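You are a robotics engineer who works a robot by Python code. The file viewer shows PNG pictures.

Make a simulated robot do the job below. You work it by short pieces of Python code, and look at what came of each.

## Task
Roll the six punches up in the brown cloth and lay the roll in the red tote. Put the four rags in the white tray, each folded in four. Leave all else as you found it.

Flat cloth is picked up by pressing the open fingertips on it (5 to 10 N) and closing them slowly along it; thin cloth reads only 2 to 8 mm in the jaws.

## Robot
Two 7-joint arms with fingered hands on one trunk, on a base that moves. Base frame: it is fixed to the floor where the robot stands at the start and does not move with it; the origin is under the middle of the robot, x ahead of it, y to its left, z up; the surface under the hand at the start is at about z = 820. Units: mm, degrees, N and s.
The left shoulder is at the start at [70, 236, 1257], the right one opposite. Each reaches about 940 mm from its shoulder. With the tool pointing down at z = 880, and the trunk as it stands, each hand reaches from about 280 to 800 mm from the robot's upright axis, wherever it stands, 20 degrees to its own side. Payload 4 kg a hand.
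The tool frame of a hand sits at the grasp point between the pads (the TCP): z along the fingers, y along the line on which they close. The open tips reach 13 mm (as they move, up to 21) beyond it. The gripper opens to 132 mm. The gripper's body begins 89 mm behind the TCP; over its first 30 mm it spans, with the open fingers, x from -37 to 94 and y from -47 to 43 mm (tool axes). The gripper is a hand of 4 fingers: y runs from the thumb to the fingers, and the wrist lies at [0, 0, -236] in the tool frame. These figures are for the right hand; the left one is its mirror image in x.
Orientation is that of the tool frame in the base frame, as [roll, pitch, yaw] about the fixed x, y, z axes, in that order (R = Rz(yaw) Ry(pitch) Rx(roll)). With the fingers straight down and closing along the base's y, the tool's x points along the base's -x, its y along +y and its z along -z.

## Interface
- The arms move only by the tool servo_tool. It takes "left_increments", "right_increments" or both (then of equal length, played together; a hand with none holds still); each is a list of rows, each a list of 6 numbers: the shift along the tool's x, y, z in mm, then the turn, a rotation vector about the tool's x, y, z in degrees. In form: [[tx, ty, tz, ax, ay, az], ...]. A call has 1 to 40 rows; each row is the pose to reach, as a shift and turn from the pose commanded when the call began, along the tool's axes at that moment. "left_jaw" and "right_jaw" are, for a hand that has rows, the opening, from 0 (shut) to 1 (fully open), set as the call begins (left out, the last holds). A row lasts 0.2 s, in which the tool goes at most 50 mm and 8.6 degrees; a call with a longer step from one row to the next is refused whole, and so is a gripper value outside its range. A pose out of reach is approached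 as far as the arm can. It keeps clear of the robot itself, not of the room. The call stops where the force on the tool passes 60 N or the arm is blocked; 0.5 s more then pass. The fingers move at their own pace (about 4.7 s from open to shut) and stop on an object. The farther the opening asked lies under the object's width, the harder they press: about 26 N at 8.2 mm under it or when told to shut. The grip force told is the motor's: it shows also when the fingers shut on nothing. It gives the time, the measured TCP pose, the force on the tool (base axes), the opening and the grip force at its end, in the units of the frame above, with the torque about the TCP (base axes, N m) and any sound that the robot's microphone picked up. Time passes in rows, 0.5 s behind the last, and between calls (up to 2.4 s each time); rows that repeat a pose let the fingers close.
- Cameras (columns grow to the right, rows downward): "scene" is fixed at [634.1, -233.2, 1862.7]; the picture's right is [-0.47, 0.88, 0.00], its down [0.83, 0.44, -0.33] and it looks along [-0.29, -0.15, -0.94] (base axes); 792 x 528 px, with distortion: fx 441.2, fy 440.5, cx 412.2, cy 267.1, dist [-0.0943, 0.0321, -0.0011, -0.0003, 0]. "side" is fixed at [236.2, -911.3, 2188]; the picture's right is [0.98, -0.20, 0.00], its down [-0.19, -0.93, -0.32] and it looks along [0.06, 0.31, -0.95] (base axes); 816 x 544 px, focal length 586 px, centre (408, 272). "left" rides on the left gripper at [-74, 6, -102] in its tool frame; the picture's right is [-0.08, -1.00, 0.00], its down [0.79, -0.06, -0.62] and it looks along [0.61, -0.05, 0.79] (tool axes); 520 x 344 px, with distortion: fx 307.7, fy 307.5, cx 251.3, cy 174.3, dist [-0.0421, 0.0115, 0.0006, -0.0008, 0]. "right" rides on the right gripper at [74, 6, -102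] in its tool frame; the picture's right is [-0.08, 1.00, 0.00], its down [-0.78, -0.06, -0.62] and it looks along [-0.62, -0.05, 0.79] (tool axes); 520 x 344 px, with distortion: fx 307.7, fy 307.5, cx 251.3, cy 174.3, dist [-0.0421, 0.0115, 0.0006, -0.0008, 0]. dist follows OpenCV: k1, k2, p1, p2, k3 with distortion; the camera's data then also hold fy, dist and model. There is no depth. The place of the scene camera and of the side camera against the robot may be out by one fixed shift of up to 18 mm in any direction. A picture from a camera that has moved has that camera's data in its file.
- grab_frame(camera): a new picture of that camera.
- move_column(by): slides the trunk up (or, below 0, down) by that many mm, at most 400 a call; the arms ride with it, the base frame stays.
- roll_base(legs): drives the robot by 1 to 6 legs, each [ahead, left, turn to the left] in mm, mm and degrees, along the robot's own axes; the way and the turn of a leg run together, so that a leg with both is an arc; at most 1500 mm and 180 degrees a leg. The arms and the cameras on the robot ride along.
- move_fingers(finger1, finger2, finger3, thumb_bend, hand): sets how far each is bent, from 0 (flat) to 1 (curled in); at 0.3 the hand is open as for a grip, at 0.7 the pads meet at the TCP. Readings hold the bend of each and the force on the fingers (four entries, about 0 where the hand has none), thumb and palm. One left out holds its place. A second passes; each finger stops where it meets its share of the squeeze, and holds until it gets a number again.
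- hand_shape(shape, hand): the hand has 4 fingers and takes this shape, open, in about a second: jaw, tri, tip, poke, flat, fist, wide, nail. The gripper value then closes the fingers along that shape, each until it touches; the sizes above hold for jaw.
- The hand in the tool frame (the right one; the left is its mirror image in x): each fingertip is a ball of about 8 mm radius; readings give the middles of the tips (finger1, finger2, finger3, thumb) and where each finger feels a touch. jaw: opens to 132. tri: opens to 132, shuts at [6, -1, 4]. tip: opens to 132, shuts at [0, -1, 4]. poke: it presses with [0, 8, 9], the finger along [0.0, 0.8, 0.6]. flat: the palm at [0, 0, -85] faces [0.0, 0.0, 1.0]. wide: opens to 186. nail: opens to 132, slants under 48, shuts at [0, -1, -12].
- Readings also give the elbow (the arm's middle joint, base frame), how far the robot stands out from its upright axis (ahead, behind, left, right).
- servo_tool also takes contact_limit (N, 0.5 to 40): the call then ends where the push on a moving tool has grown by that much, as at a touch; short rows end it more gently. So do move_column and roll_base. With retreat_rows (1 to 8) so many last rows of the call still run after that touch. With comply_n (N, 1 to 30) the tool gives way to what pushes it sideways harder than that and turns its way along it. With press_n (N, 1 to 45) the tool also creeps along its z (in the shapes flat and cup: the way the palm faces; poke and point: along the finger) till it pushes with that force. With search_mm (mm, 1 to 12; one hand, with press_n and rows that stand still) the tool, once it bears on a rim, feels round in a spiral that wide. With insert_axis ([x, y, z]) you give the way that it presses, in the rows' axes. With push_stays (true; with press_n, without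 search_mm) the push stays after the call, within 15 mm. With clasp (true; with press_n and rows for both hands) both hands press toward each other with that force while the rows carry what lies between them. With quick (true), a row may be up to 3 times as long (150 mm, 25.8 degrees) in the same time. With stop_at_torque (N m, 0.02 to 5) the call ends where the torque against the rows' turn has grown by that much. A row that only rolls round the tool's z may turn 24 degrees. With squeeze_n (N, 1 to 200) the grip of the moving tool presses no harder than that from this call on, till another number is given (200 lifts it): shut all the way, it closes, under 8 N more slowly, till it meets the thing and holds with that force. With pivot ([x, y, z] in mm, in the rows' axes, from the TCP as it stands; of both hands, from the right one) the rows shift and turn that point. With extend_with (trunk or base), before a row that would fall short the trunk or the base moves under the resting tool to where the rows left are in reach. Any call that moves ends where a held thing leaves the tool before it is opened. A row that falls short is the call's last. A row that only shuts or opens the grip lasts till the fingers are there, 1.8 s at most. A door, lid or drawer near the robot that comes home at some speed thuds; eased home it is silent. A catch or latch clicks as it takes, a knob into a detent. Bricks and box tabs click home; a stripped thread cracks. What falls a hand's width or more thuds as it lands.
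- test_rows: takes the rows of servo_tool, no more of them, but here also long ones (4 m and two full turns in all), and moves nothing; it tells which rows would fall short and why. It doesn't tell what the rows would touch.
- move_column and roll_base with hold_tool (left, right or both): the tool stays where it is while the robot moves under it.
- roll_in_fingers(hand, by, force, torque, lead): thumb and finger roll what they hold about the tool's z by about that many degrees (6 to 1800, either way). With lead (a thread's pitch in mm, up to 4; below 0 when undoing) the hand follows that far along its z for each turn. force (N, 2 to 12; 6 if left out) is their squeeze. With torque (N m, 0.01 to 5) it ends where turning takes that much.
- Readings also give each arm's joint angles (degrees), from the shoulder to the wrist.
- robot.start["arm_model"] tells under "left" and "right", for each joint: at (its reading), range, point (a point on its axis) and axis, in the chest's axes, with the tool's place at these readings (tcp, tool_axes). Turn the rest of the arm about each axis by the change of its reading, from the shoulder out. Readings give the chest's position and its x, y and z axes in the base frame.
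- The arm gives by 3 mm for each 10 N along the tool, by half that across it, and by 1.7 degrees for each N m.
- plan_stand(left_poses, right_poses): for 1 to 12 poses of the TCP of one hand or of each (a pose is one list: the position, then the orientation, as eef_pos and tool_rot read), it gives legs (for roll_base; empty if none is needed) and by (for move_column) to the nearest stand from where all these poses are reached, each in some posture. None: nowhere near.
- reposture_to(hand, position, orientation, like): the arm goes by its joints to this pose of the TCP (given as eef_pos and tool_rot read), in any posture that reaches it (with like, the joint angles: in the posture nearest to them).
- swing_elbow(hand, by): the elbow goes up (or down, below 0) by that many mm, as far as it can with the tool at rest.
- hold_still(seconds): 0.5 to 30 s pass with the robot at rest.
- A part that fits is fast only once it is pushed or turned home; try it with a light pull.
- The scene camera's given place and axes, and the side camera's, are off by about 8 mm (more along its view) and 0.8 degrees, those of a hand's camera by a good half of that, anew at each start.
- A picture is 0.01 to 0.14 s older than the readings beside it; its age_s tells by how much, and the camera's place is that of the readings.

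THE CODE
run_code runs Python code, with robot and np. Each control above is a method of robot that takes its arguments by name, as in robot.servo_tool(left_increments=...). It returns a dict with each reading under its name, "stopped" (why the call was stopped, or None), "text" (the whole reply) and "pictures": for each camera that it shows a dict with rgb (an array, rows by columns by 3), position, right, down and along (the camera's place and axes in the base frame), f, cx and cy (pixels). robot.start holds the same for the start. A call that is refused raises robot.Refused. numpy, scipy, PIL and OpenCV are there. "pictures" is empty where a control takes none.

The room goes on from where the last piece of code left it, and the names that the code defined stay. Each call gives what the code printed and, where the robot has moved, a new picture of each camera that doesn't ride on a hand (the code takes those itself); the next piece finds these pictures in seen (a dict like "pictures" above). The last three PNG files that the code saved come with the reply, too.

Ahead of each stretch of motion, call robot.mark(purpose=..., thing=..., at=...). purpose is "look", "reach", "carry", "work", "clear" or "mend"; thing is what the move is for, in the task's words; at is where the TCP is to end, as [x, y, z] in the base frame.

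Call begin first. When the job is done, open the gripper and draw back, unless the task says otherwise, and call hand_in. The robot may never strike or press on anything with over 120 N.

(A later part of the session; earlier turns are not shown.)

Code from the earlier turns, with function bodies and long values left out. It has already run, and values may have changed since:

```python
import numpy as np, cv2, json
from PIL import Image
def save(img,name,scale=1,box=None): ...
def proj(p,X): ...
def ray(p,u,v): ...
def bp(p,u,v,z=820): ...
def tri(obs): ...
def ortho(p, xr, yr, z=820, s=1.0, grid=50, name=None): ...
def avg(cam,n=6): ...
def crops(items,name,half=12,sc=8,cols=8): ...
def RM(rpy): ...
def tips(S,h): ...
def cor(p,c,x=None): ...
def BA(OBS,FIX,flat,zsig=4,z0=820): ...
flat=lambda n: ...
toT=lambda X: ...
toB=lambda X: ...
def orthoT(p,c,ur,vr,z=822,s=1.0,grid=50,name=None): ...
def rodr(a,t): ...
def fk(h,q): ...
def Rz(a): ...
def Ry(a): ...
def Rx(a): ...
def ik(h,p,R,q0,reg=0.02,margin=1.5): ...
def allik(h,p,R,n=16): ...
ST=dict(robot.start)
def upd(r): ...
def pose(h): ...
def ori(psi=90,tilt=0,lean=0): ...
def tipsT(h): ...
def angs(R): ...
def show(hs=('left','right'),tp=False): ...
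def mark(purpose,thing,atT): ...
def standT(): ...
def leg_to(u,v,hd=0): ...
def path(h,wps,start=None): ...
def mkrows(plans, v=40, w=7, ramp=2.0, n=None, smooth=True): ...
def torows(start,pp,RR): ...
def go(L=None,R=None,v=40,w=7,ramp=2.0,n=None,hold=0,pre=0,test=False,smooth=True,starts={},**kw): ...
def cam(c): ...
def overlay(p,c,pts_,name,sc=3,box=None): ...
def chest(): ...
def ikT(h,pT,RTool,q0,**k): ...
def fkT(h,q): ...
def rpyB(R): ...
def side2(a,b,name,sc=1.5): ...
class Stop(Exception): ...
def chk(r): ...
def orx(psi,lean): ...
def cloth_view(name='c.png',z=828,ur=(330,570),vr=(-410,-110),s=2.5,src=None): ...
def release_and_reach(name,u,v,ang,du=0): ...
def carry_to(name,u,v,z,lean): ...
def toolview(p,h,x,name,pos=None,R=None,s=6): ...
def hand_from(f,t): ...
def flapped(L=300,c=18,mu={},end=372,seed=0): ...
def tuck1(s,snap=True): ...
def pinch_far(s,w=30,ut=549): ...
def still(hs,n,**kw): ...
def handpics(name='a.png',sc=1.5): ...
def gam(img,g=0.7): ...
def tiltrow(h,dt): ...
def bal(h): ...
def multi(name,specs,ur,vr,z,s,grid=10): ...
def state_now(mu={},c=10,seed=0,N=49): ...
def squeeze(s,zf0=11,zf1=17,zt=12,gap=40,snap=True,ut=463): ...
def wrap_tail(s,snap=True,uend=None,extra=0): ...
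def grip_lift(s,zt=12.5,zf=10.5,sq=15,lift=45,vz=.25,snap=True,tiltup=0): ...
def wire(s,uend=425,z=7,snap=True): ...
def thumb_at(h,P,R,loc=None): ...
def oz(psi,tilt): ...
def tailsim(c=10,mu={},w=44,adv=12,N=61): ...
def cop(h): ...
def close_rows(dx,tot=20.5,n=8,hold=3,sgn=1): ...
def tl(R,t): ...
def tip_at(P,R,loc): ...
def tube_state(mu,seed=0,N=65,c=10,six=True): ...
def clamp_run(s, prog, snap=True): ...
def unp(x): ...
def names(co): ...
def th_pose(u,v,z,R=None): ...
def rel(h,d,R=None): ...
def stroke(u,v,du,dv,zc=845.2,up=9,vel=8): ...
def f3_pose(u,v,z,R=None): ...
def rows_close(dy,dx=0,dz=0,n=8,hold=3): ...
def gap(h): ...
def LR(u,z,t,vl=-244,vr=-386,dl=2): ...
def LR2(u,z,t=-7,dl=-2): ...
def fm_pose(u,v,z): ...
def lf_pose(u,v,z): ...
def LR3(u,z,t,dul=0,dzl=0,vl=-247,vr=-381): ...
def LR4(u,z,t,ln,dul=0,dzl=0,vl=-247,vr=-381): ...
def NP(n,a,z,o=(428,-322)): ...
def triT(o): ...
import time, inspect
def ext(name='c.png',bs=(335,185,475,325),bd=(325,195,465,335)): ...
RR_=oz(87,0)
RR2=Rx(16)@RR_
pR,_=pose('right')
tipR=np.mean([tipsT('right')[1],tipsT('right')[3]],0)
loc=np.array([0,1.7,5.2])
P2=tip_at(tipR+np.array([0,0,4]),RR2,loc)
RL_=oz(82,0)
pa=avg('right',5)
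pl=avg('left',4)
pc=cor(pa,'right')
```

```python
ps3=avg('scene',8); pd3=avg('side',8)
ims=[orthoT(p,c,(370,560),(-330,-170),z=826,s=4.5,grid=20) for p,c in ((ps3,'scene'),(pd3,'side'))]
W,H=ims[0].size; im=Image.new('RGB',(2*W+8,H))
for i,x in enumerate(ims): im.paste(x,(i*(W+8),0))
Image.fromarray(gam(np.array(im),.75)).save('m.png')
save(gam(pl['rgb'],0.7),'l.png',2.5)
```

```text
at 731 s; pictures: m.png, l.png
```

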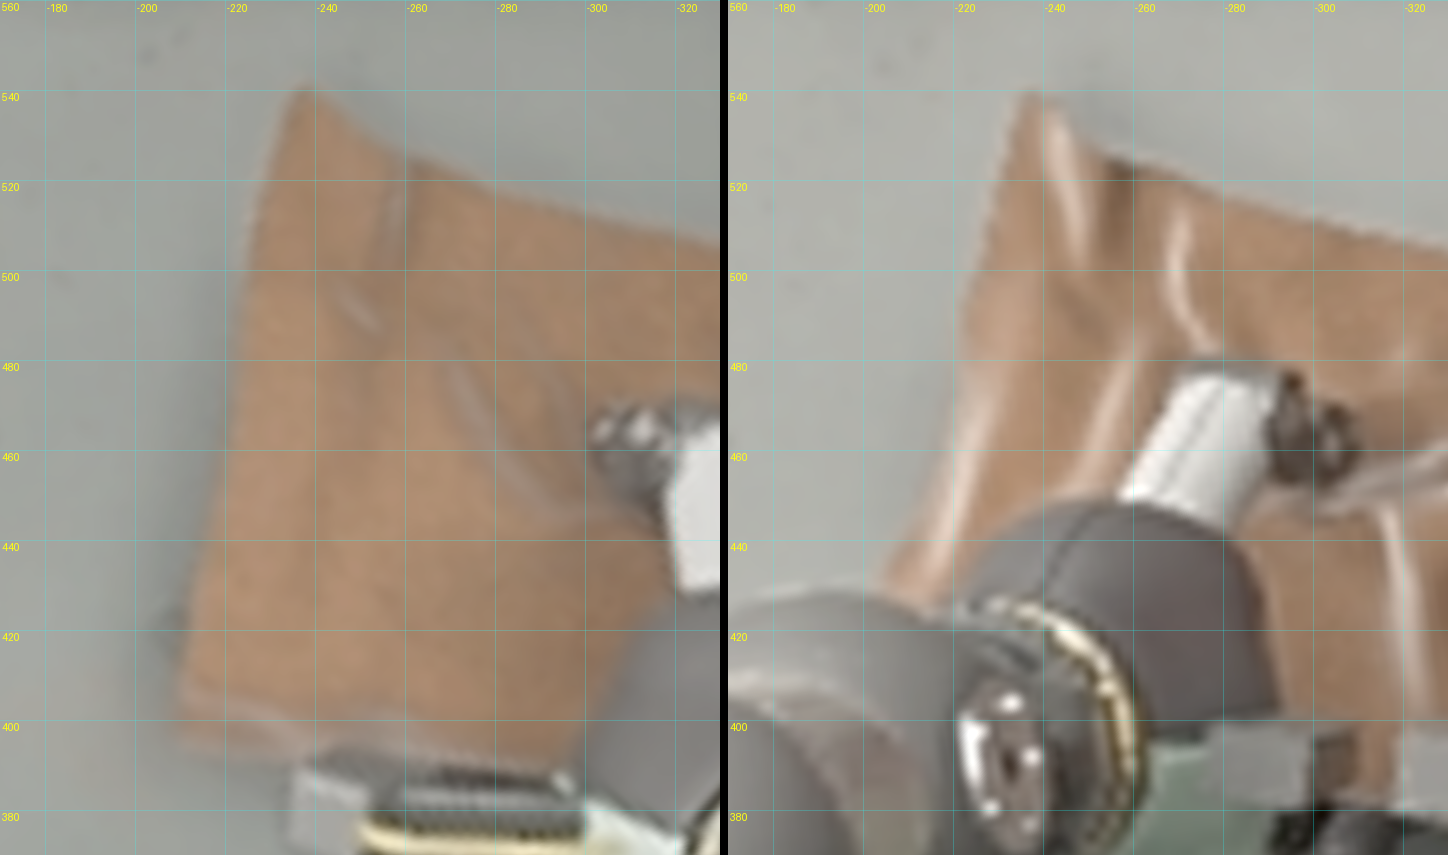

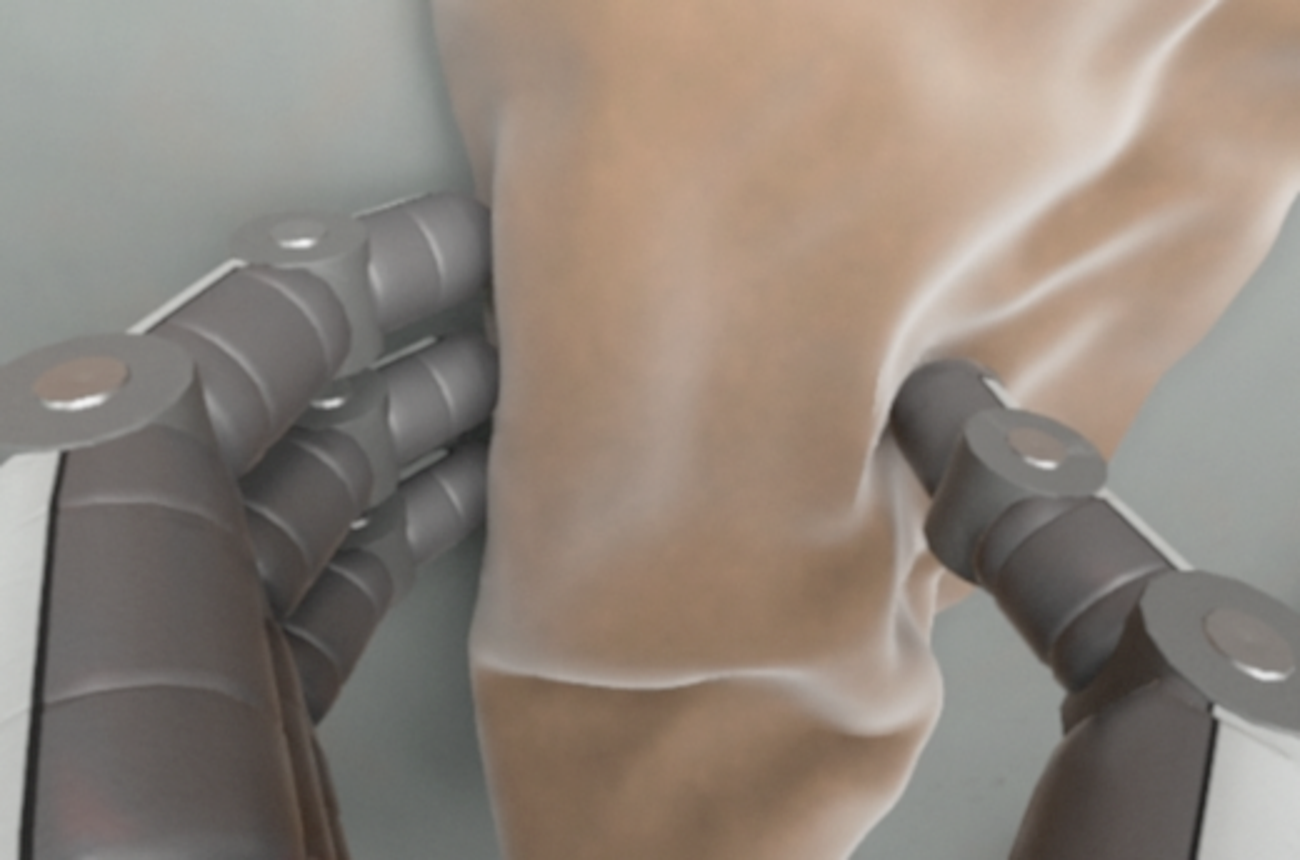

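```python
import os,glob
print(sorted([(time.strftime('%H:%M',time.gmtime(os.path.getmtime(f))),f) for f in glob.glob('*.png')]))
sp=robot.start['pictures']
ims=[orthoT(sp[c],c,(330,520),(-850,-590),z=845,s=3.5,grid=20) for c in ('scene','side')]
W,H=ims[0].size; im=Image.new('RGB',(2*W+8,H))
for i,x in enumerate(ims): im.paste(x,(i*(W+8),0))
im.save('m.png')
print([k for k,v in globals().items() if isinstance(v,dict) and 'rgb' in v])
```

```text
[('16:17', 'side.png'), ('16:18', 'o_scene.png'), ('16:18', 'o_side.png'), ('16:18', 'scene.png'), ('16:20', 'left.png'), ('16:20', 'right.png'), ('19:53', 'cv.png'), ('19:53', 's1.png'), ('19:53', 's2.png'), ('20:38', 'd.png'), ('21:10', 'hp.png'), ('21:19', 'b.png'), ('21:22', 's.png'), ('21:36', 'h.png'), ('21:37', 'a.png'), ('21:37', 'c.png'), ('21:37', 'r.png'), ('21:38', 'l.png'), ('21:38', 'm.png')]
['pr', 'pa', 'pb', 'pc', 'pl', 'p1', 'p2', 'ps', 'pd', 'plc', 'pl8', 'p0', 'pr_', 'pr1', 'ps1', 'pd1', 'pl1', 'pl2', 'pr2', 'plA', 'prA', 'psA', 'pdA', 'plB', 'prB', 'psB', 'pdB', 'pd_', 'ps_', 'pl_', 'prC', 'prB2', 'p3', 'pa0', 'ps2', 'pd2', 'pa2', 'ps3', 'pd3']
at 731 s; pictures: m.png
```

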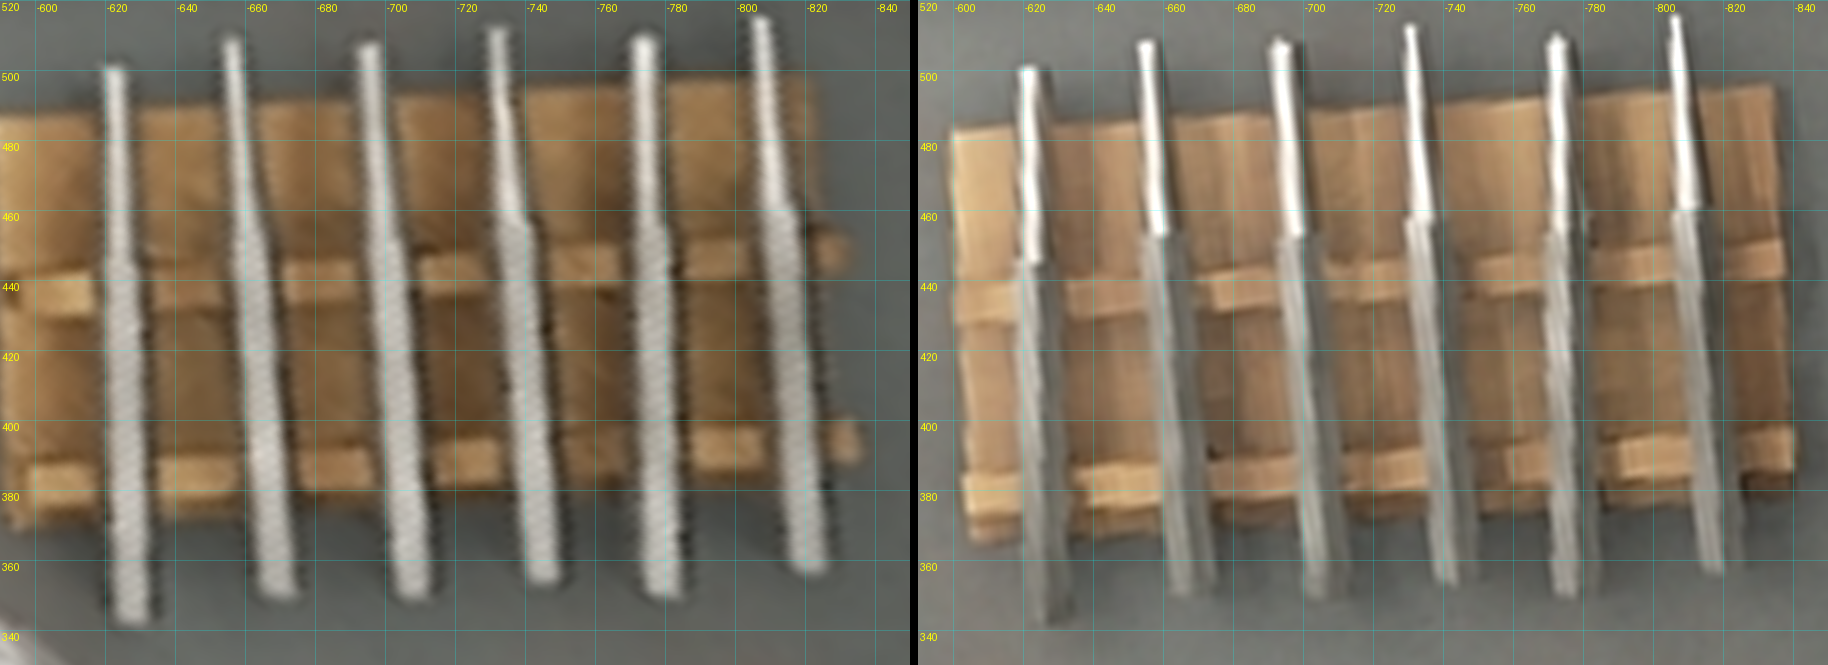

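```python
RL2=oz(82,1.5)
mark('mend','roll of punches',(421,-305,833))
chk(go(L=[((419,-305,836),RL2),((422,-305,833.5),RL2)],n=6,left_jaw=0.66))
chk(still(['left'],4,press_n=9))
show(['left'],tp=True)
r=upd(robot.servo_tool(left_increments=[[0.]*6]*8,left_jaw=0,squeeze_n=8,press_n=9))
show(tp=True); print(gap('left'),gap('right'))
pa,pl=handpics('a.png',1.5)
```

```text
left T [ 423.  -305.3  831.8] psi,tilt,lean [82.1  1.1  0.1] F [-1.4  0.4  9.1] w 87.0 g 0.1 ff [0.0, 0.0, 0.1, 0.0, 0.0, 0.0] q [  90.   -2. -113.   74.  -68.    8.  -21.]
   tips [[-22.5, 51.2, 5.6], [-0.1, 52.1, 5.3], [23.3, 52.2, 5.3], [-0.2, -53.3, 3.6]] bend [0.44, 0.43, 0.44, 0.44] T [[375.3, -275.9, 827.1], [371.3, -298.0, 827.5], [368.0, -321.2, 827.5], [475.8, -312.4, 827.2]]
t 734.3 stopped None []
left T [ 423.1 -305.2  831.6] psi,tilt,lean [82.   1.4  0.1] F [-1.4  0.1  8.8] w 69.4 g 7.9 ff [0.0, 0.0, 0.1, 0.1, 0.0, 0.0] q [  90.   -2. -113.   73.  -68.    8.  -21.]
   tips [[-23.8, 39.8, 5.3], [-0.1, 39.0, 5.3], [23.0, 39.8, 4.5], [0.1, -49.0, 2.8]] bend [0.51, 0.51, 0.51, 0.48] T [[386.9, -276.1, 827.2], [384.4, -299.7, 827.3], [380.4, -322.5, 828.1], [471.5, -312.1, 827.6]]
right T [ 408.6 -409.2  895.6] psi,tilt,lean [86.7 -0.1 16.3] F [ 0.7  0.6 -1.1] w 0.0 g 19.4 ff [0.0, 0.0, 0.0, 0.0, 0.1, 0.0] q [  96.   43. -110.  106.  -59.    8.  -25.]
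   tips [[22.3, 88.7, -0.8], [-0.4, 11.0, 6.2], [-23.5, 77.9, 3.9], [0.2, -7.5, 4.2]] bend [0.15, 0.68, 0.27, 0.7] T [[318.7, -425.9, 891.4], [397.6, -406.5, 889.9], [332.1, -381.3, 899.6], [416.0, -408.6, 891.4]]
t 738.9 stopped None []
88.0 18.6
at 739 s; pictures: scene, side, a.png
```

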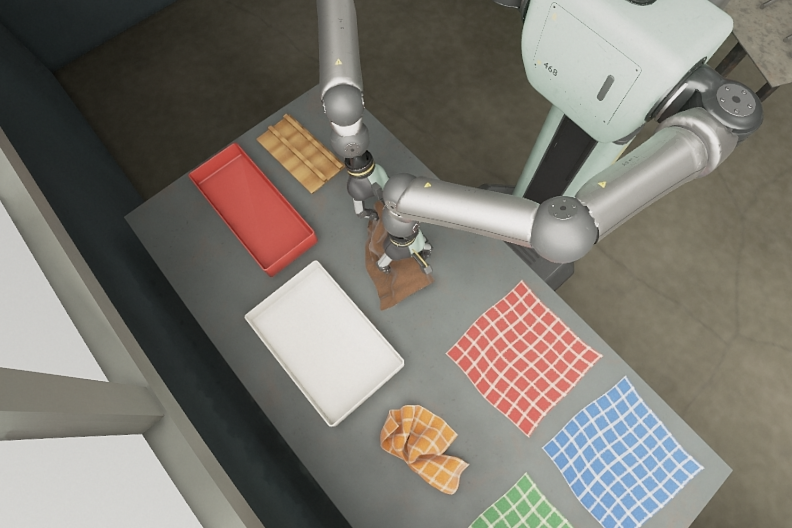

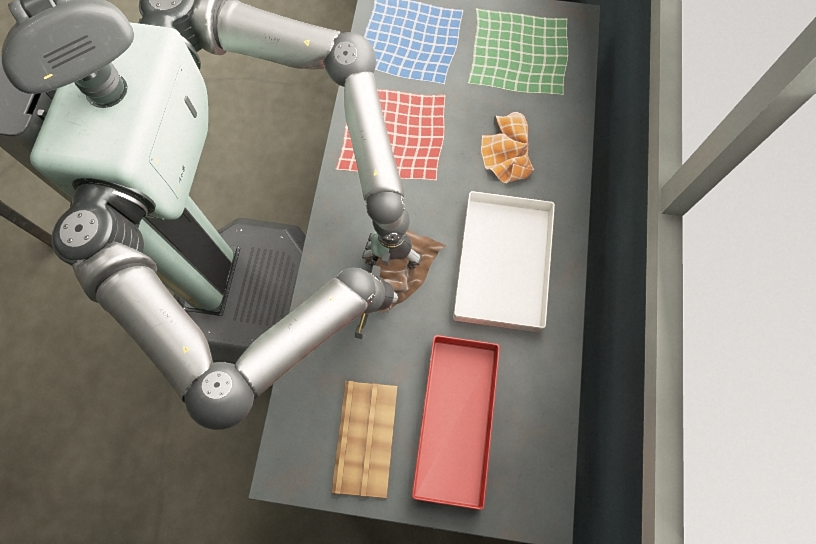

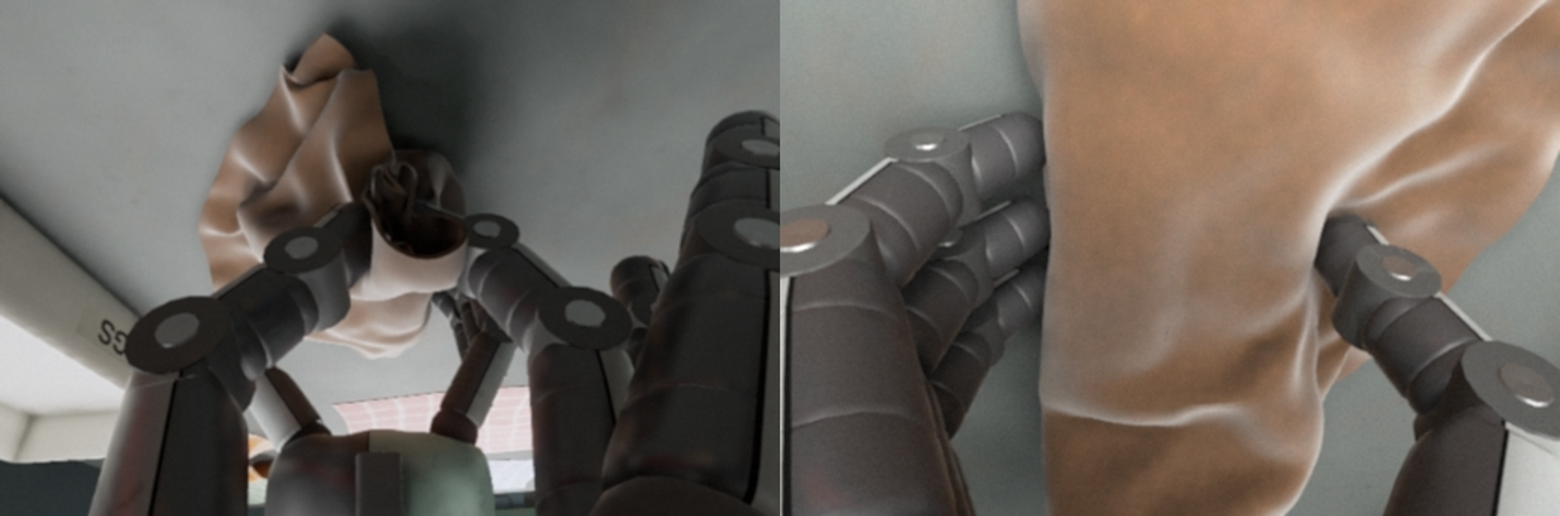

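```python
mark('work','roll of punches',(412,-420,915))
def st():
    print('R',pose('right')[0].round(0),toT(ST['right_force']).round(1),gap('right'),'| L',toT(ST['left_force']).round(1),gap('left'),ST['left_grip_force'],tipsT('left')[:,[0,2]].round(0).tolist())
for d in ((1,-8,6),(1,-3,10),(1,0,10)):
    chk(go(R=[rel('right',d,RR2)],v=4,hold=2)); st()
pa,pl=handpics('a.png',1.5); ext()
```

```text
R [ 410. -417.  902.] [ 0.3  1.7 -2.3] 18.6 | L [-0.8 -0.3  8.9] 88.0 8.2 [[387.0, 827.0], [385.0, 827.0], [381.0, 828.0], [472.0, 828.0]]
R [ 411. -420.  911.] [ 0.3  2.1 -3.4] 18.6 | L [-0.  -0.8  9.1] 85.7 7.8 [[389.0, 827.0], [386.0, 828.0], [383.0, 828.0], [471.0, 828.0]]
R [ 412. -419.  920.] [ 1.   2.9 -4.8] 18.6 | L [-0.1 -1.2  8.6] 83.0 8.0 [[390.0, 828.0], [387.0, 827.0], [383.0, 827.0], [470.0, 828.0]]
at 744 s; pictures: scene, side, a.png, c.png
```

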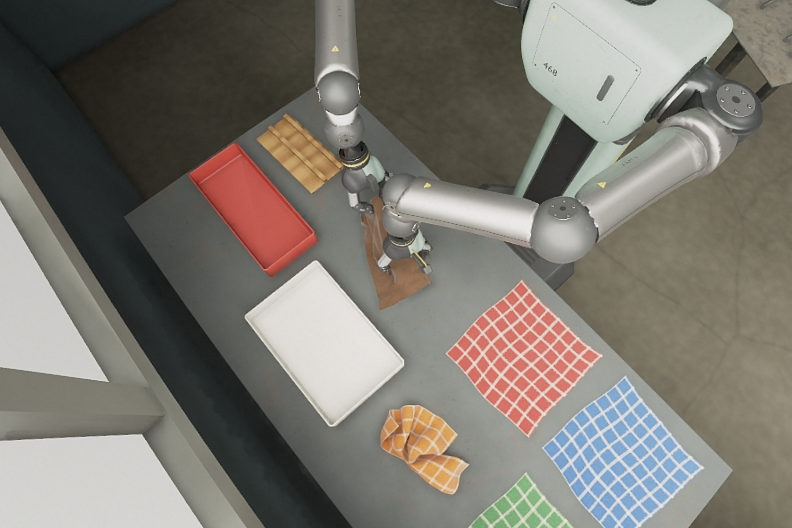

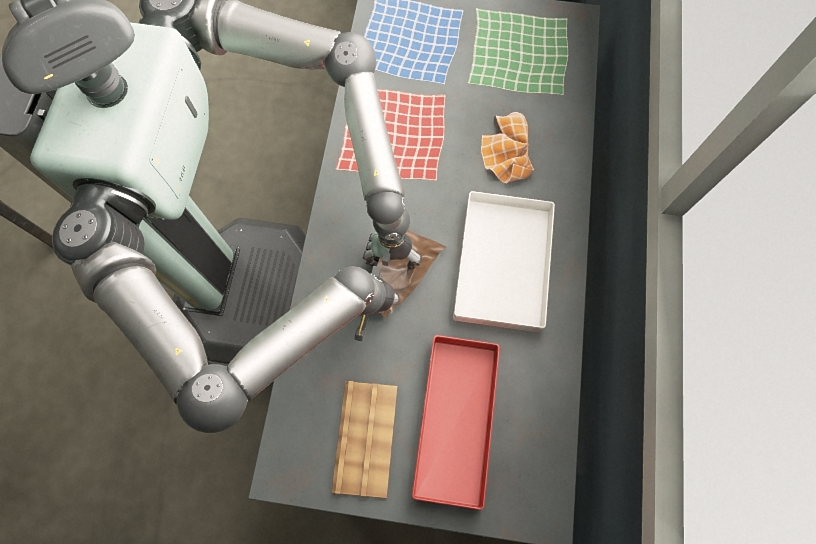

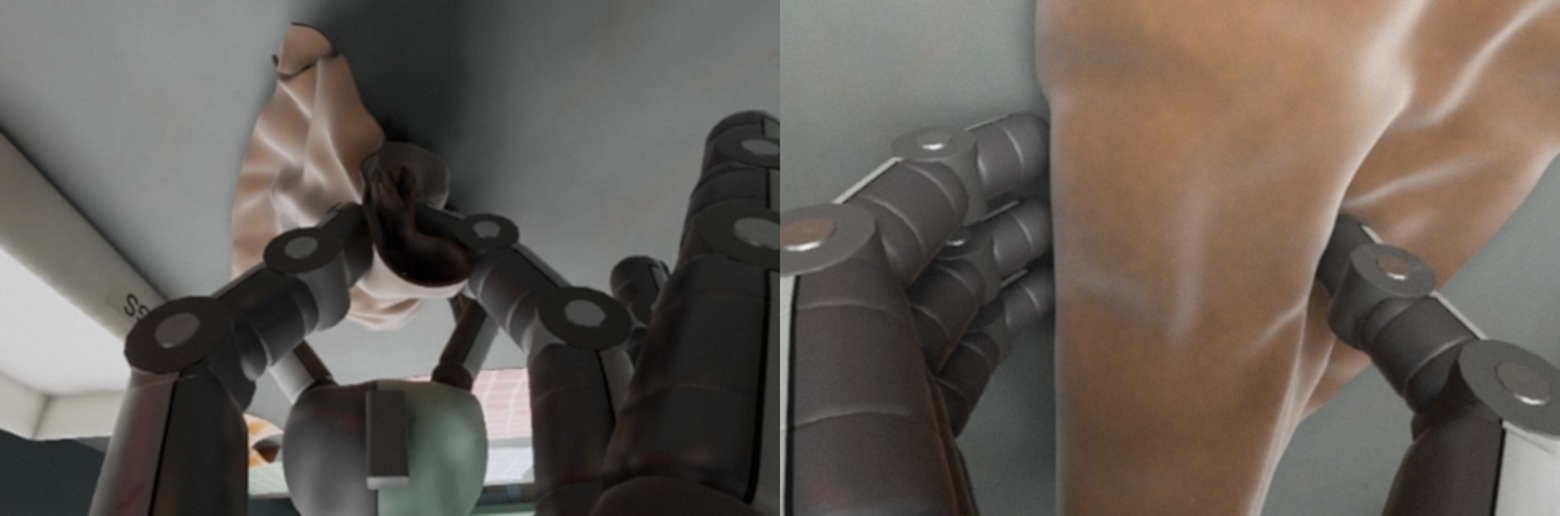

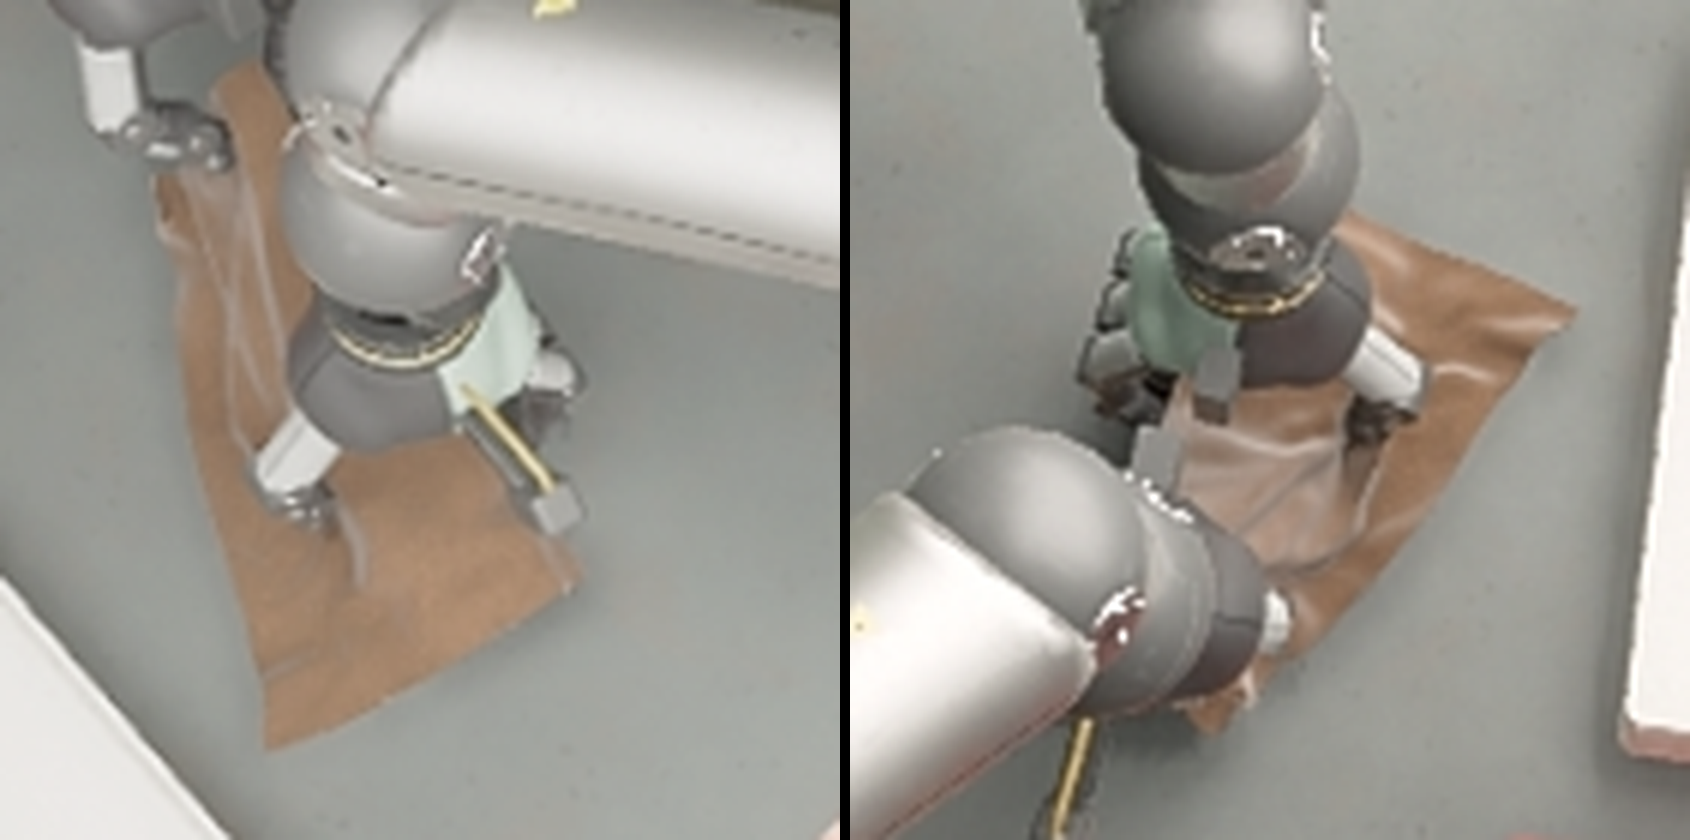

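```python
mark('work','roll of punches',(423,-305,833))
r=upd(robot.servo_tool(left_increments=[[0.]*6]*10,left_jaw=0,squeeze_n=16,press_n=3)); st()
print(pose('left')[0].round(1))
pa,pl=handpics('a.png',1.5)
```

```text
R [ 412. -420.  920.] [ 0.6  2.7 -4. ] 18.6 | L [ 0.7 -2.1  2.9] 83.0 15.9 [[390.0, 829.0], [387.0, 828.0], [383.0, 828.0], [469.0, 828.0]]
[ 423.3 -305.6  831.9]
at 746 s; pictures: scene, side, a.png
```

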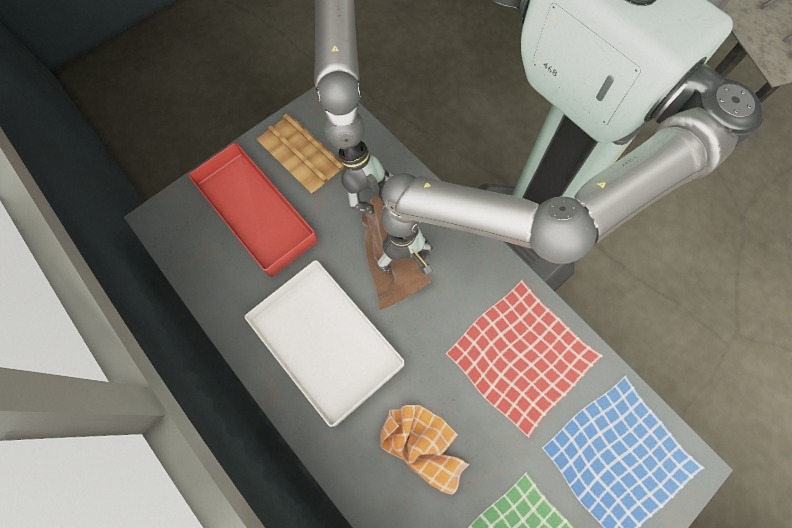

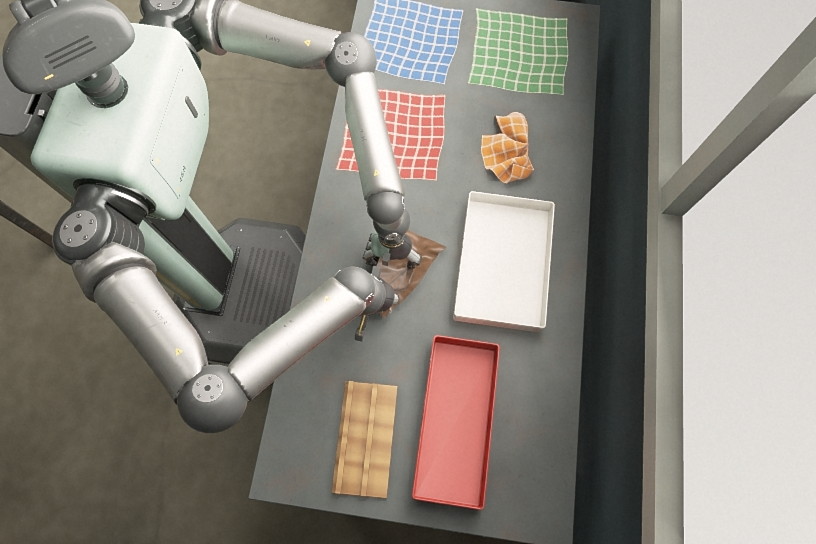

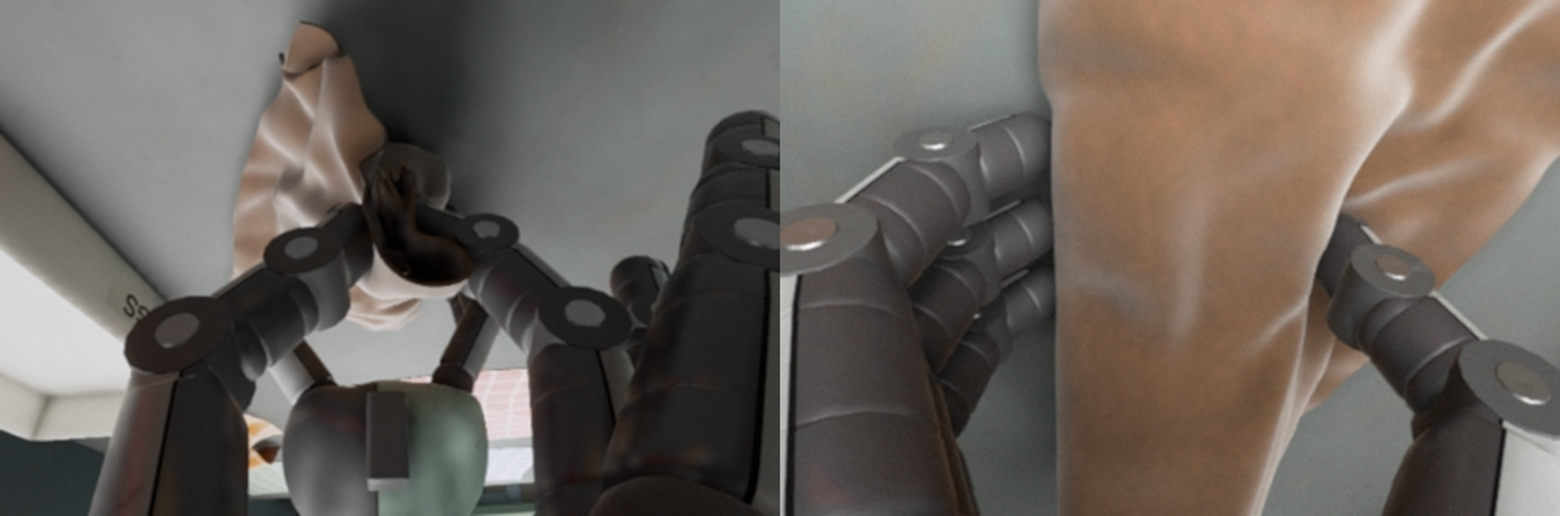

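```python
mark('work','roll of punches',(416,-418,944))
r=upd(robot.servo_tool(left_increments=[[0.]*6]*2,left_jaw=0,squeeze_n=4)); st()
for d in ((2,1,12),(2,1,12)):
    chk(go(R=[rel('right',d,RR2)],v=4,hold=2)); st()
    if gap('right')<17.5: break
pa,pl=handpics('a.png',1.5); ext()
```

```text
R [ 412. -420.  920.] [ 0.6  2.7 -4.1] 18.6 | L [ 0.2 -2.1  3.1] 83.0 5.0 [[390.0, 829.0], [387.0, 828.0], [383.0, 828.0], [469.0, 828.0]]
R [ 414. -419.  932.] [ 0.7  3.4 -5.3] 18.6 | L [-0.2 -3.7  4.2] 83.0 3.9 [[388.0, 828.0], [386.0, 828.0], [384.0, 827.0], [469.0, 828.0]]
R [ 416. -417.  945.] [ 0.7  3.1 -3.9] 18.6 | L [ 0.1 -2.6  5.3] 71.9 4.4 [[395.0, 827.0], [393.0, 829.0], [389.0, 827.0], [464.0, 827.0]]
at 751 s; pictures: scene, side, a.png, c.png
```

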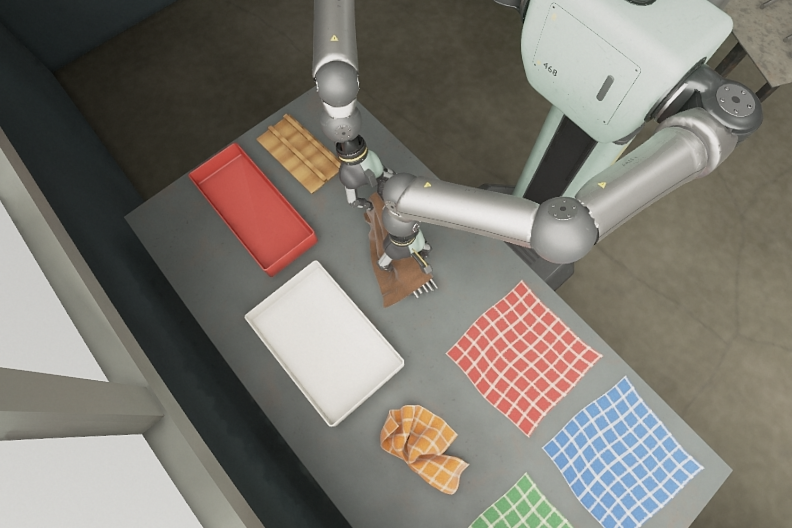

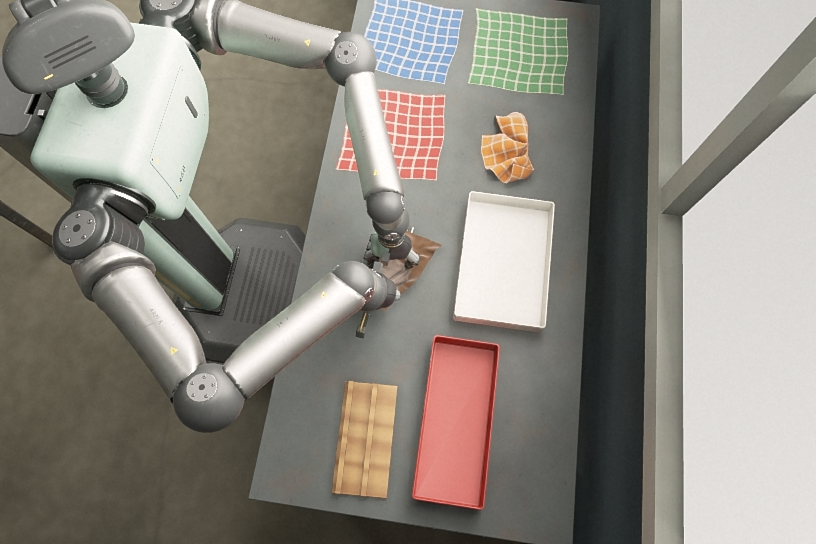

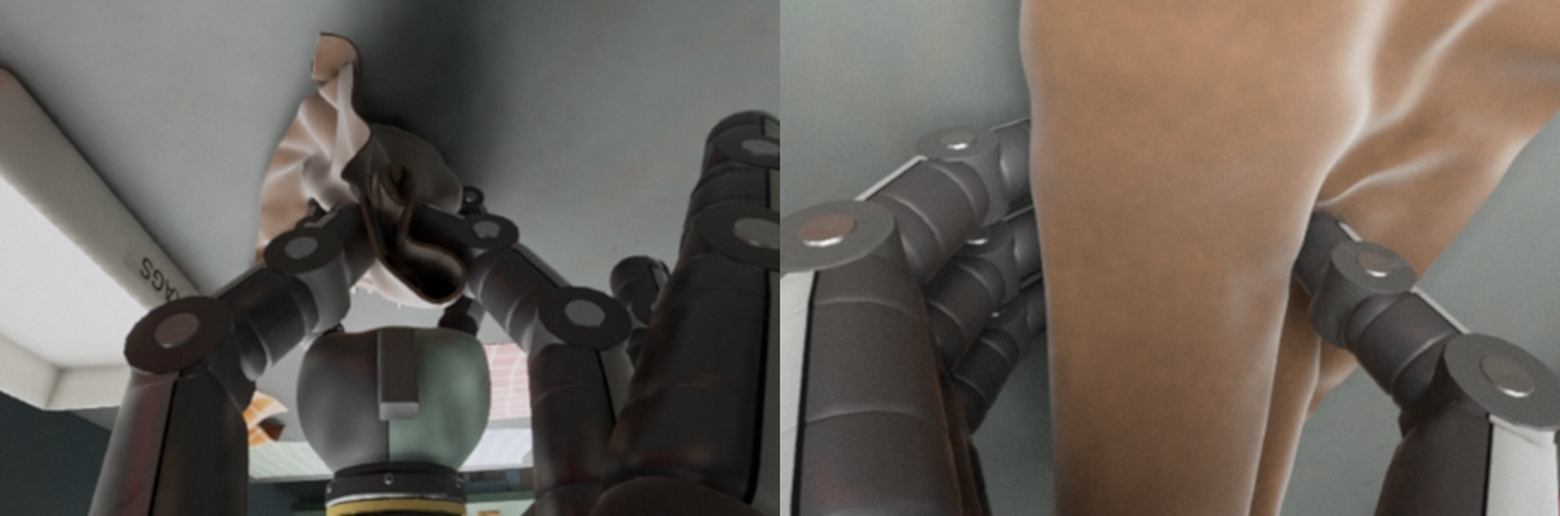

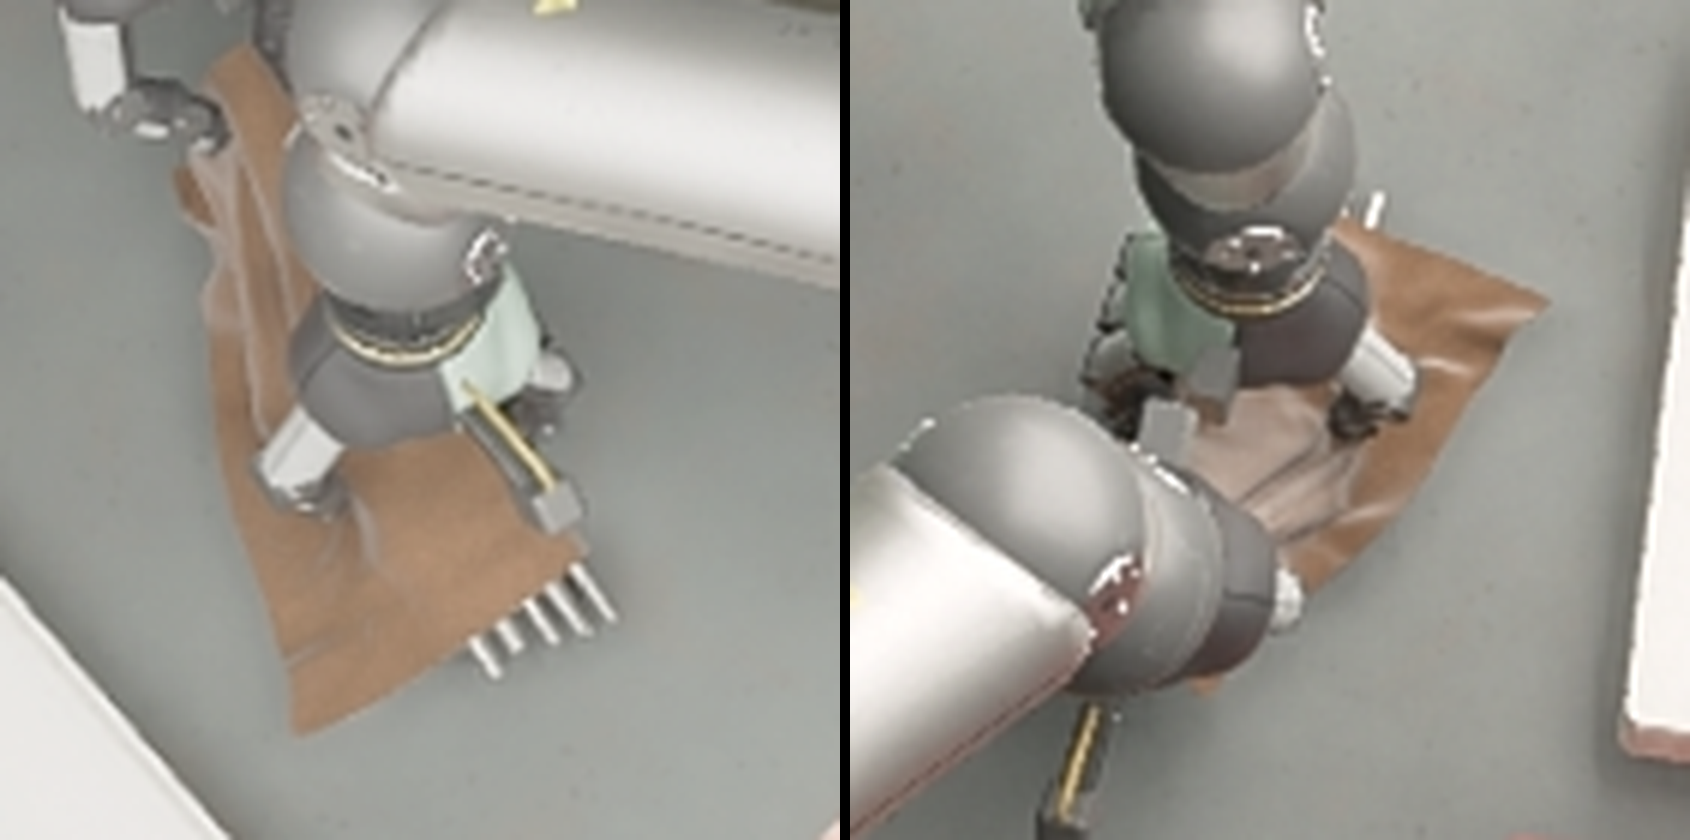

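```python
mark('mend','roll of punches',(423,-305,833))
r=upd(robot.servo_tool(left_increments=[[0.]*6]*12,left_jaw=0,squeeze_n=14,press_n=3)); st()
print(pose('left')[0].round(1))
pa,pl=handpics('a.png',1.5); ext()
ps3=avg('scene',4); pd3=avg('side',4)
ims=[orthoT(p,c,(370,560),(-330,-160),z=826,s=4.5,grid=20) for p,c in ((ps3,'scene'),(pd3,'side'))]
W,H=ims[0].size; im=Image.new('RGB',(2*W+8,H))
for i,x in enumerate(ims): im.paste(x,(i*(W+8),0))
Image.fromarray(gam(np.array(im),.75)).save('m.png')
```

```text
R [ 416. -417.  945.] [ 0.7  2.6 -2.9] 18.6 | L [-0.6 -1.3  3.2] 69.8 14.7 [[395.0, 828.0], [393.0, 829.0], [389.0, 828.0], [462.0, 828.0]]
[ 422.7 -305.7  831.9]
at 754 s; pictures: scene, side, a.png, c.png, m.png
```

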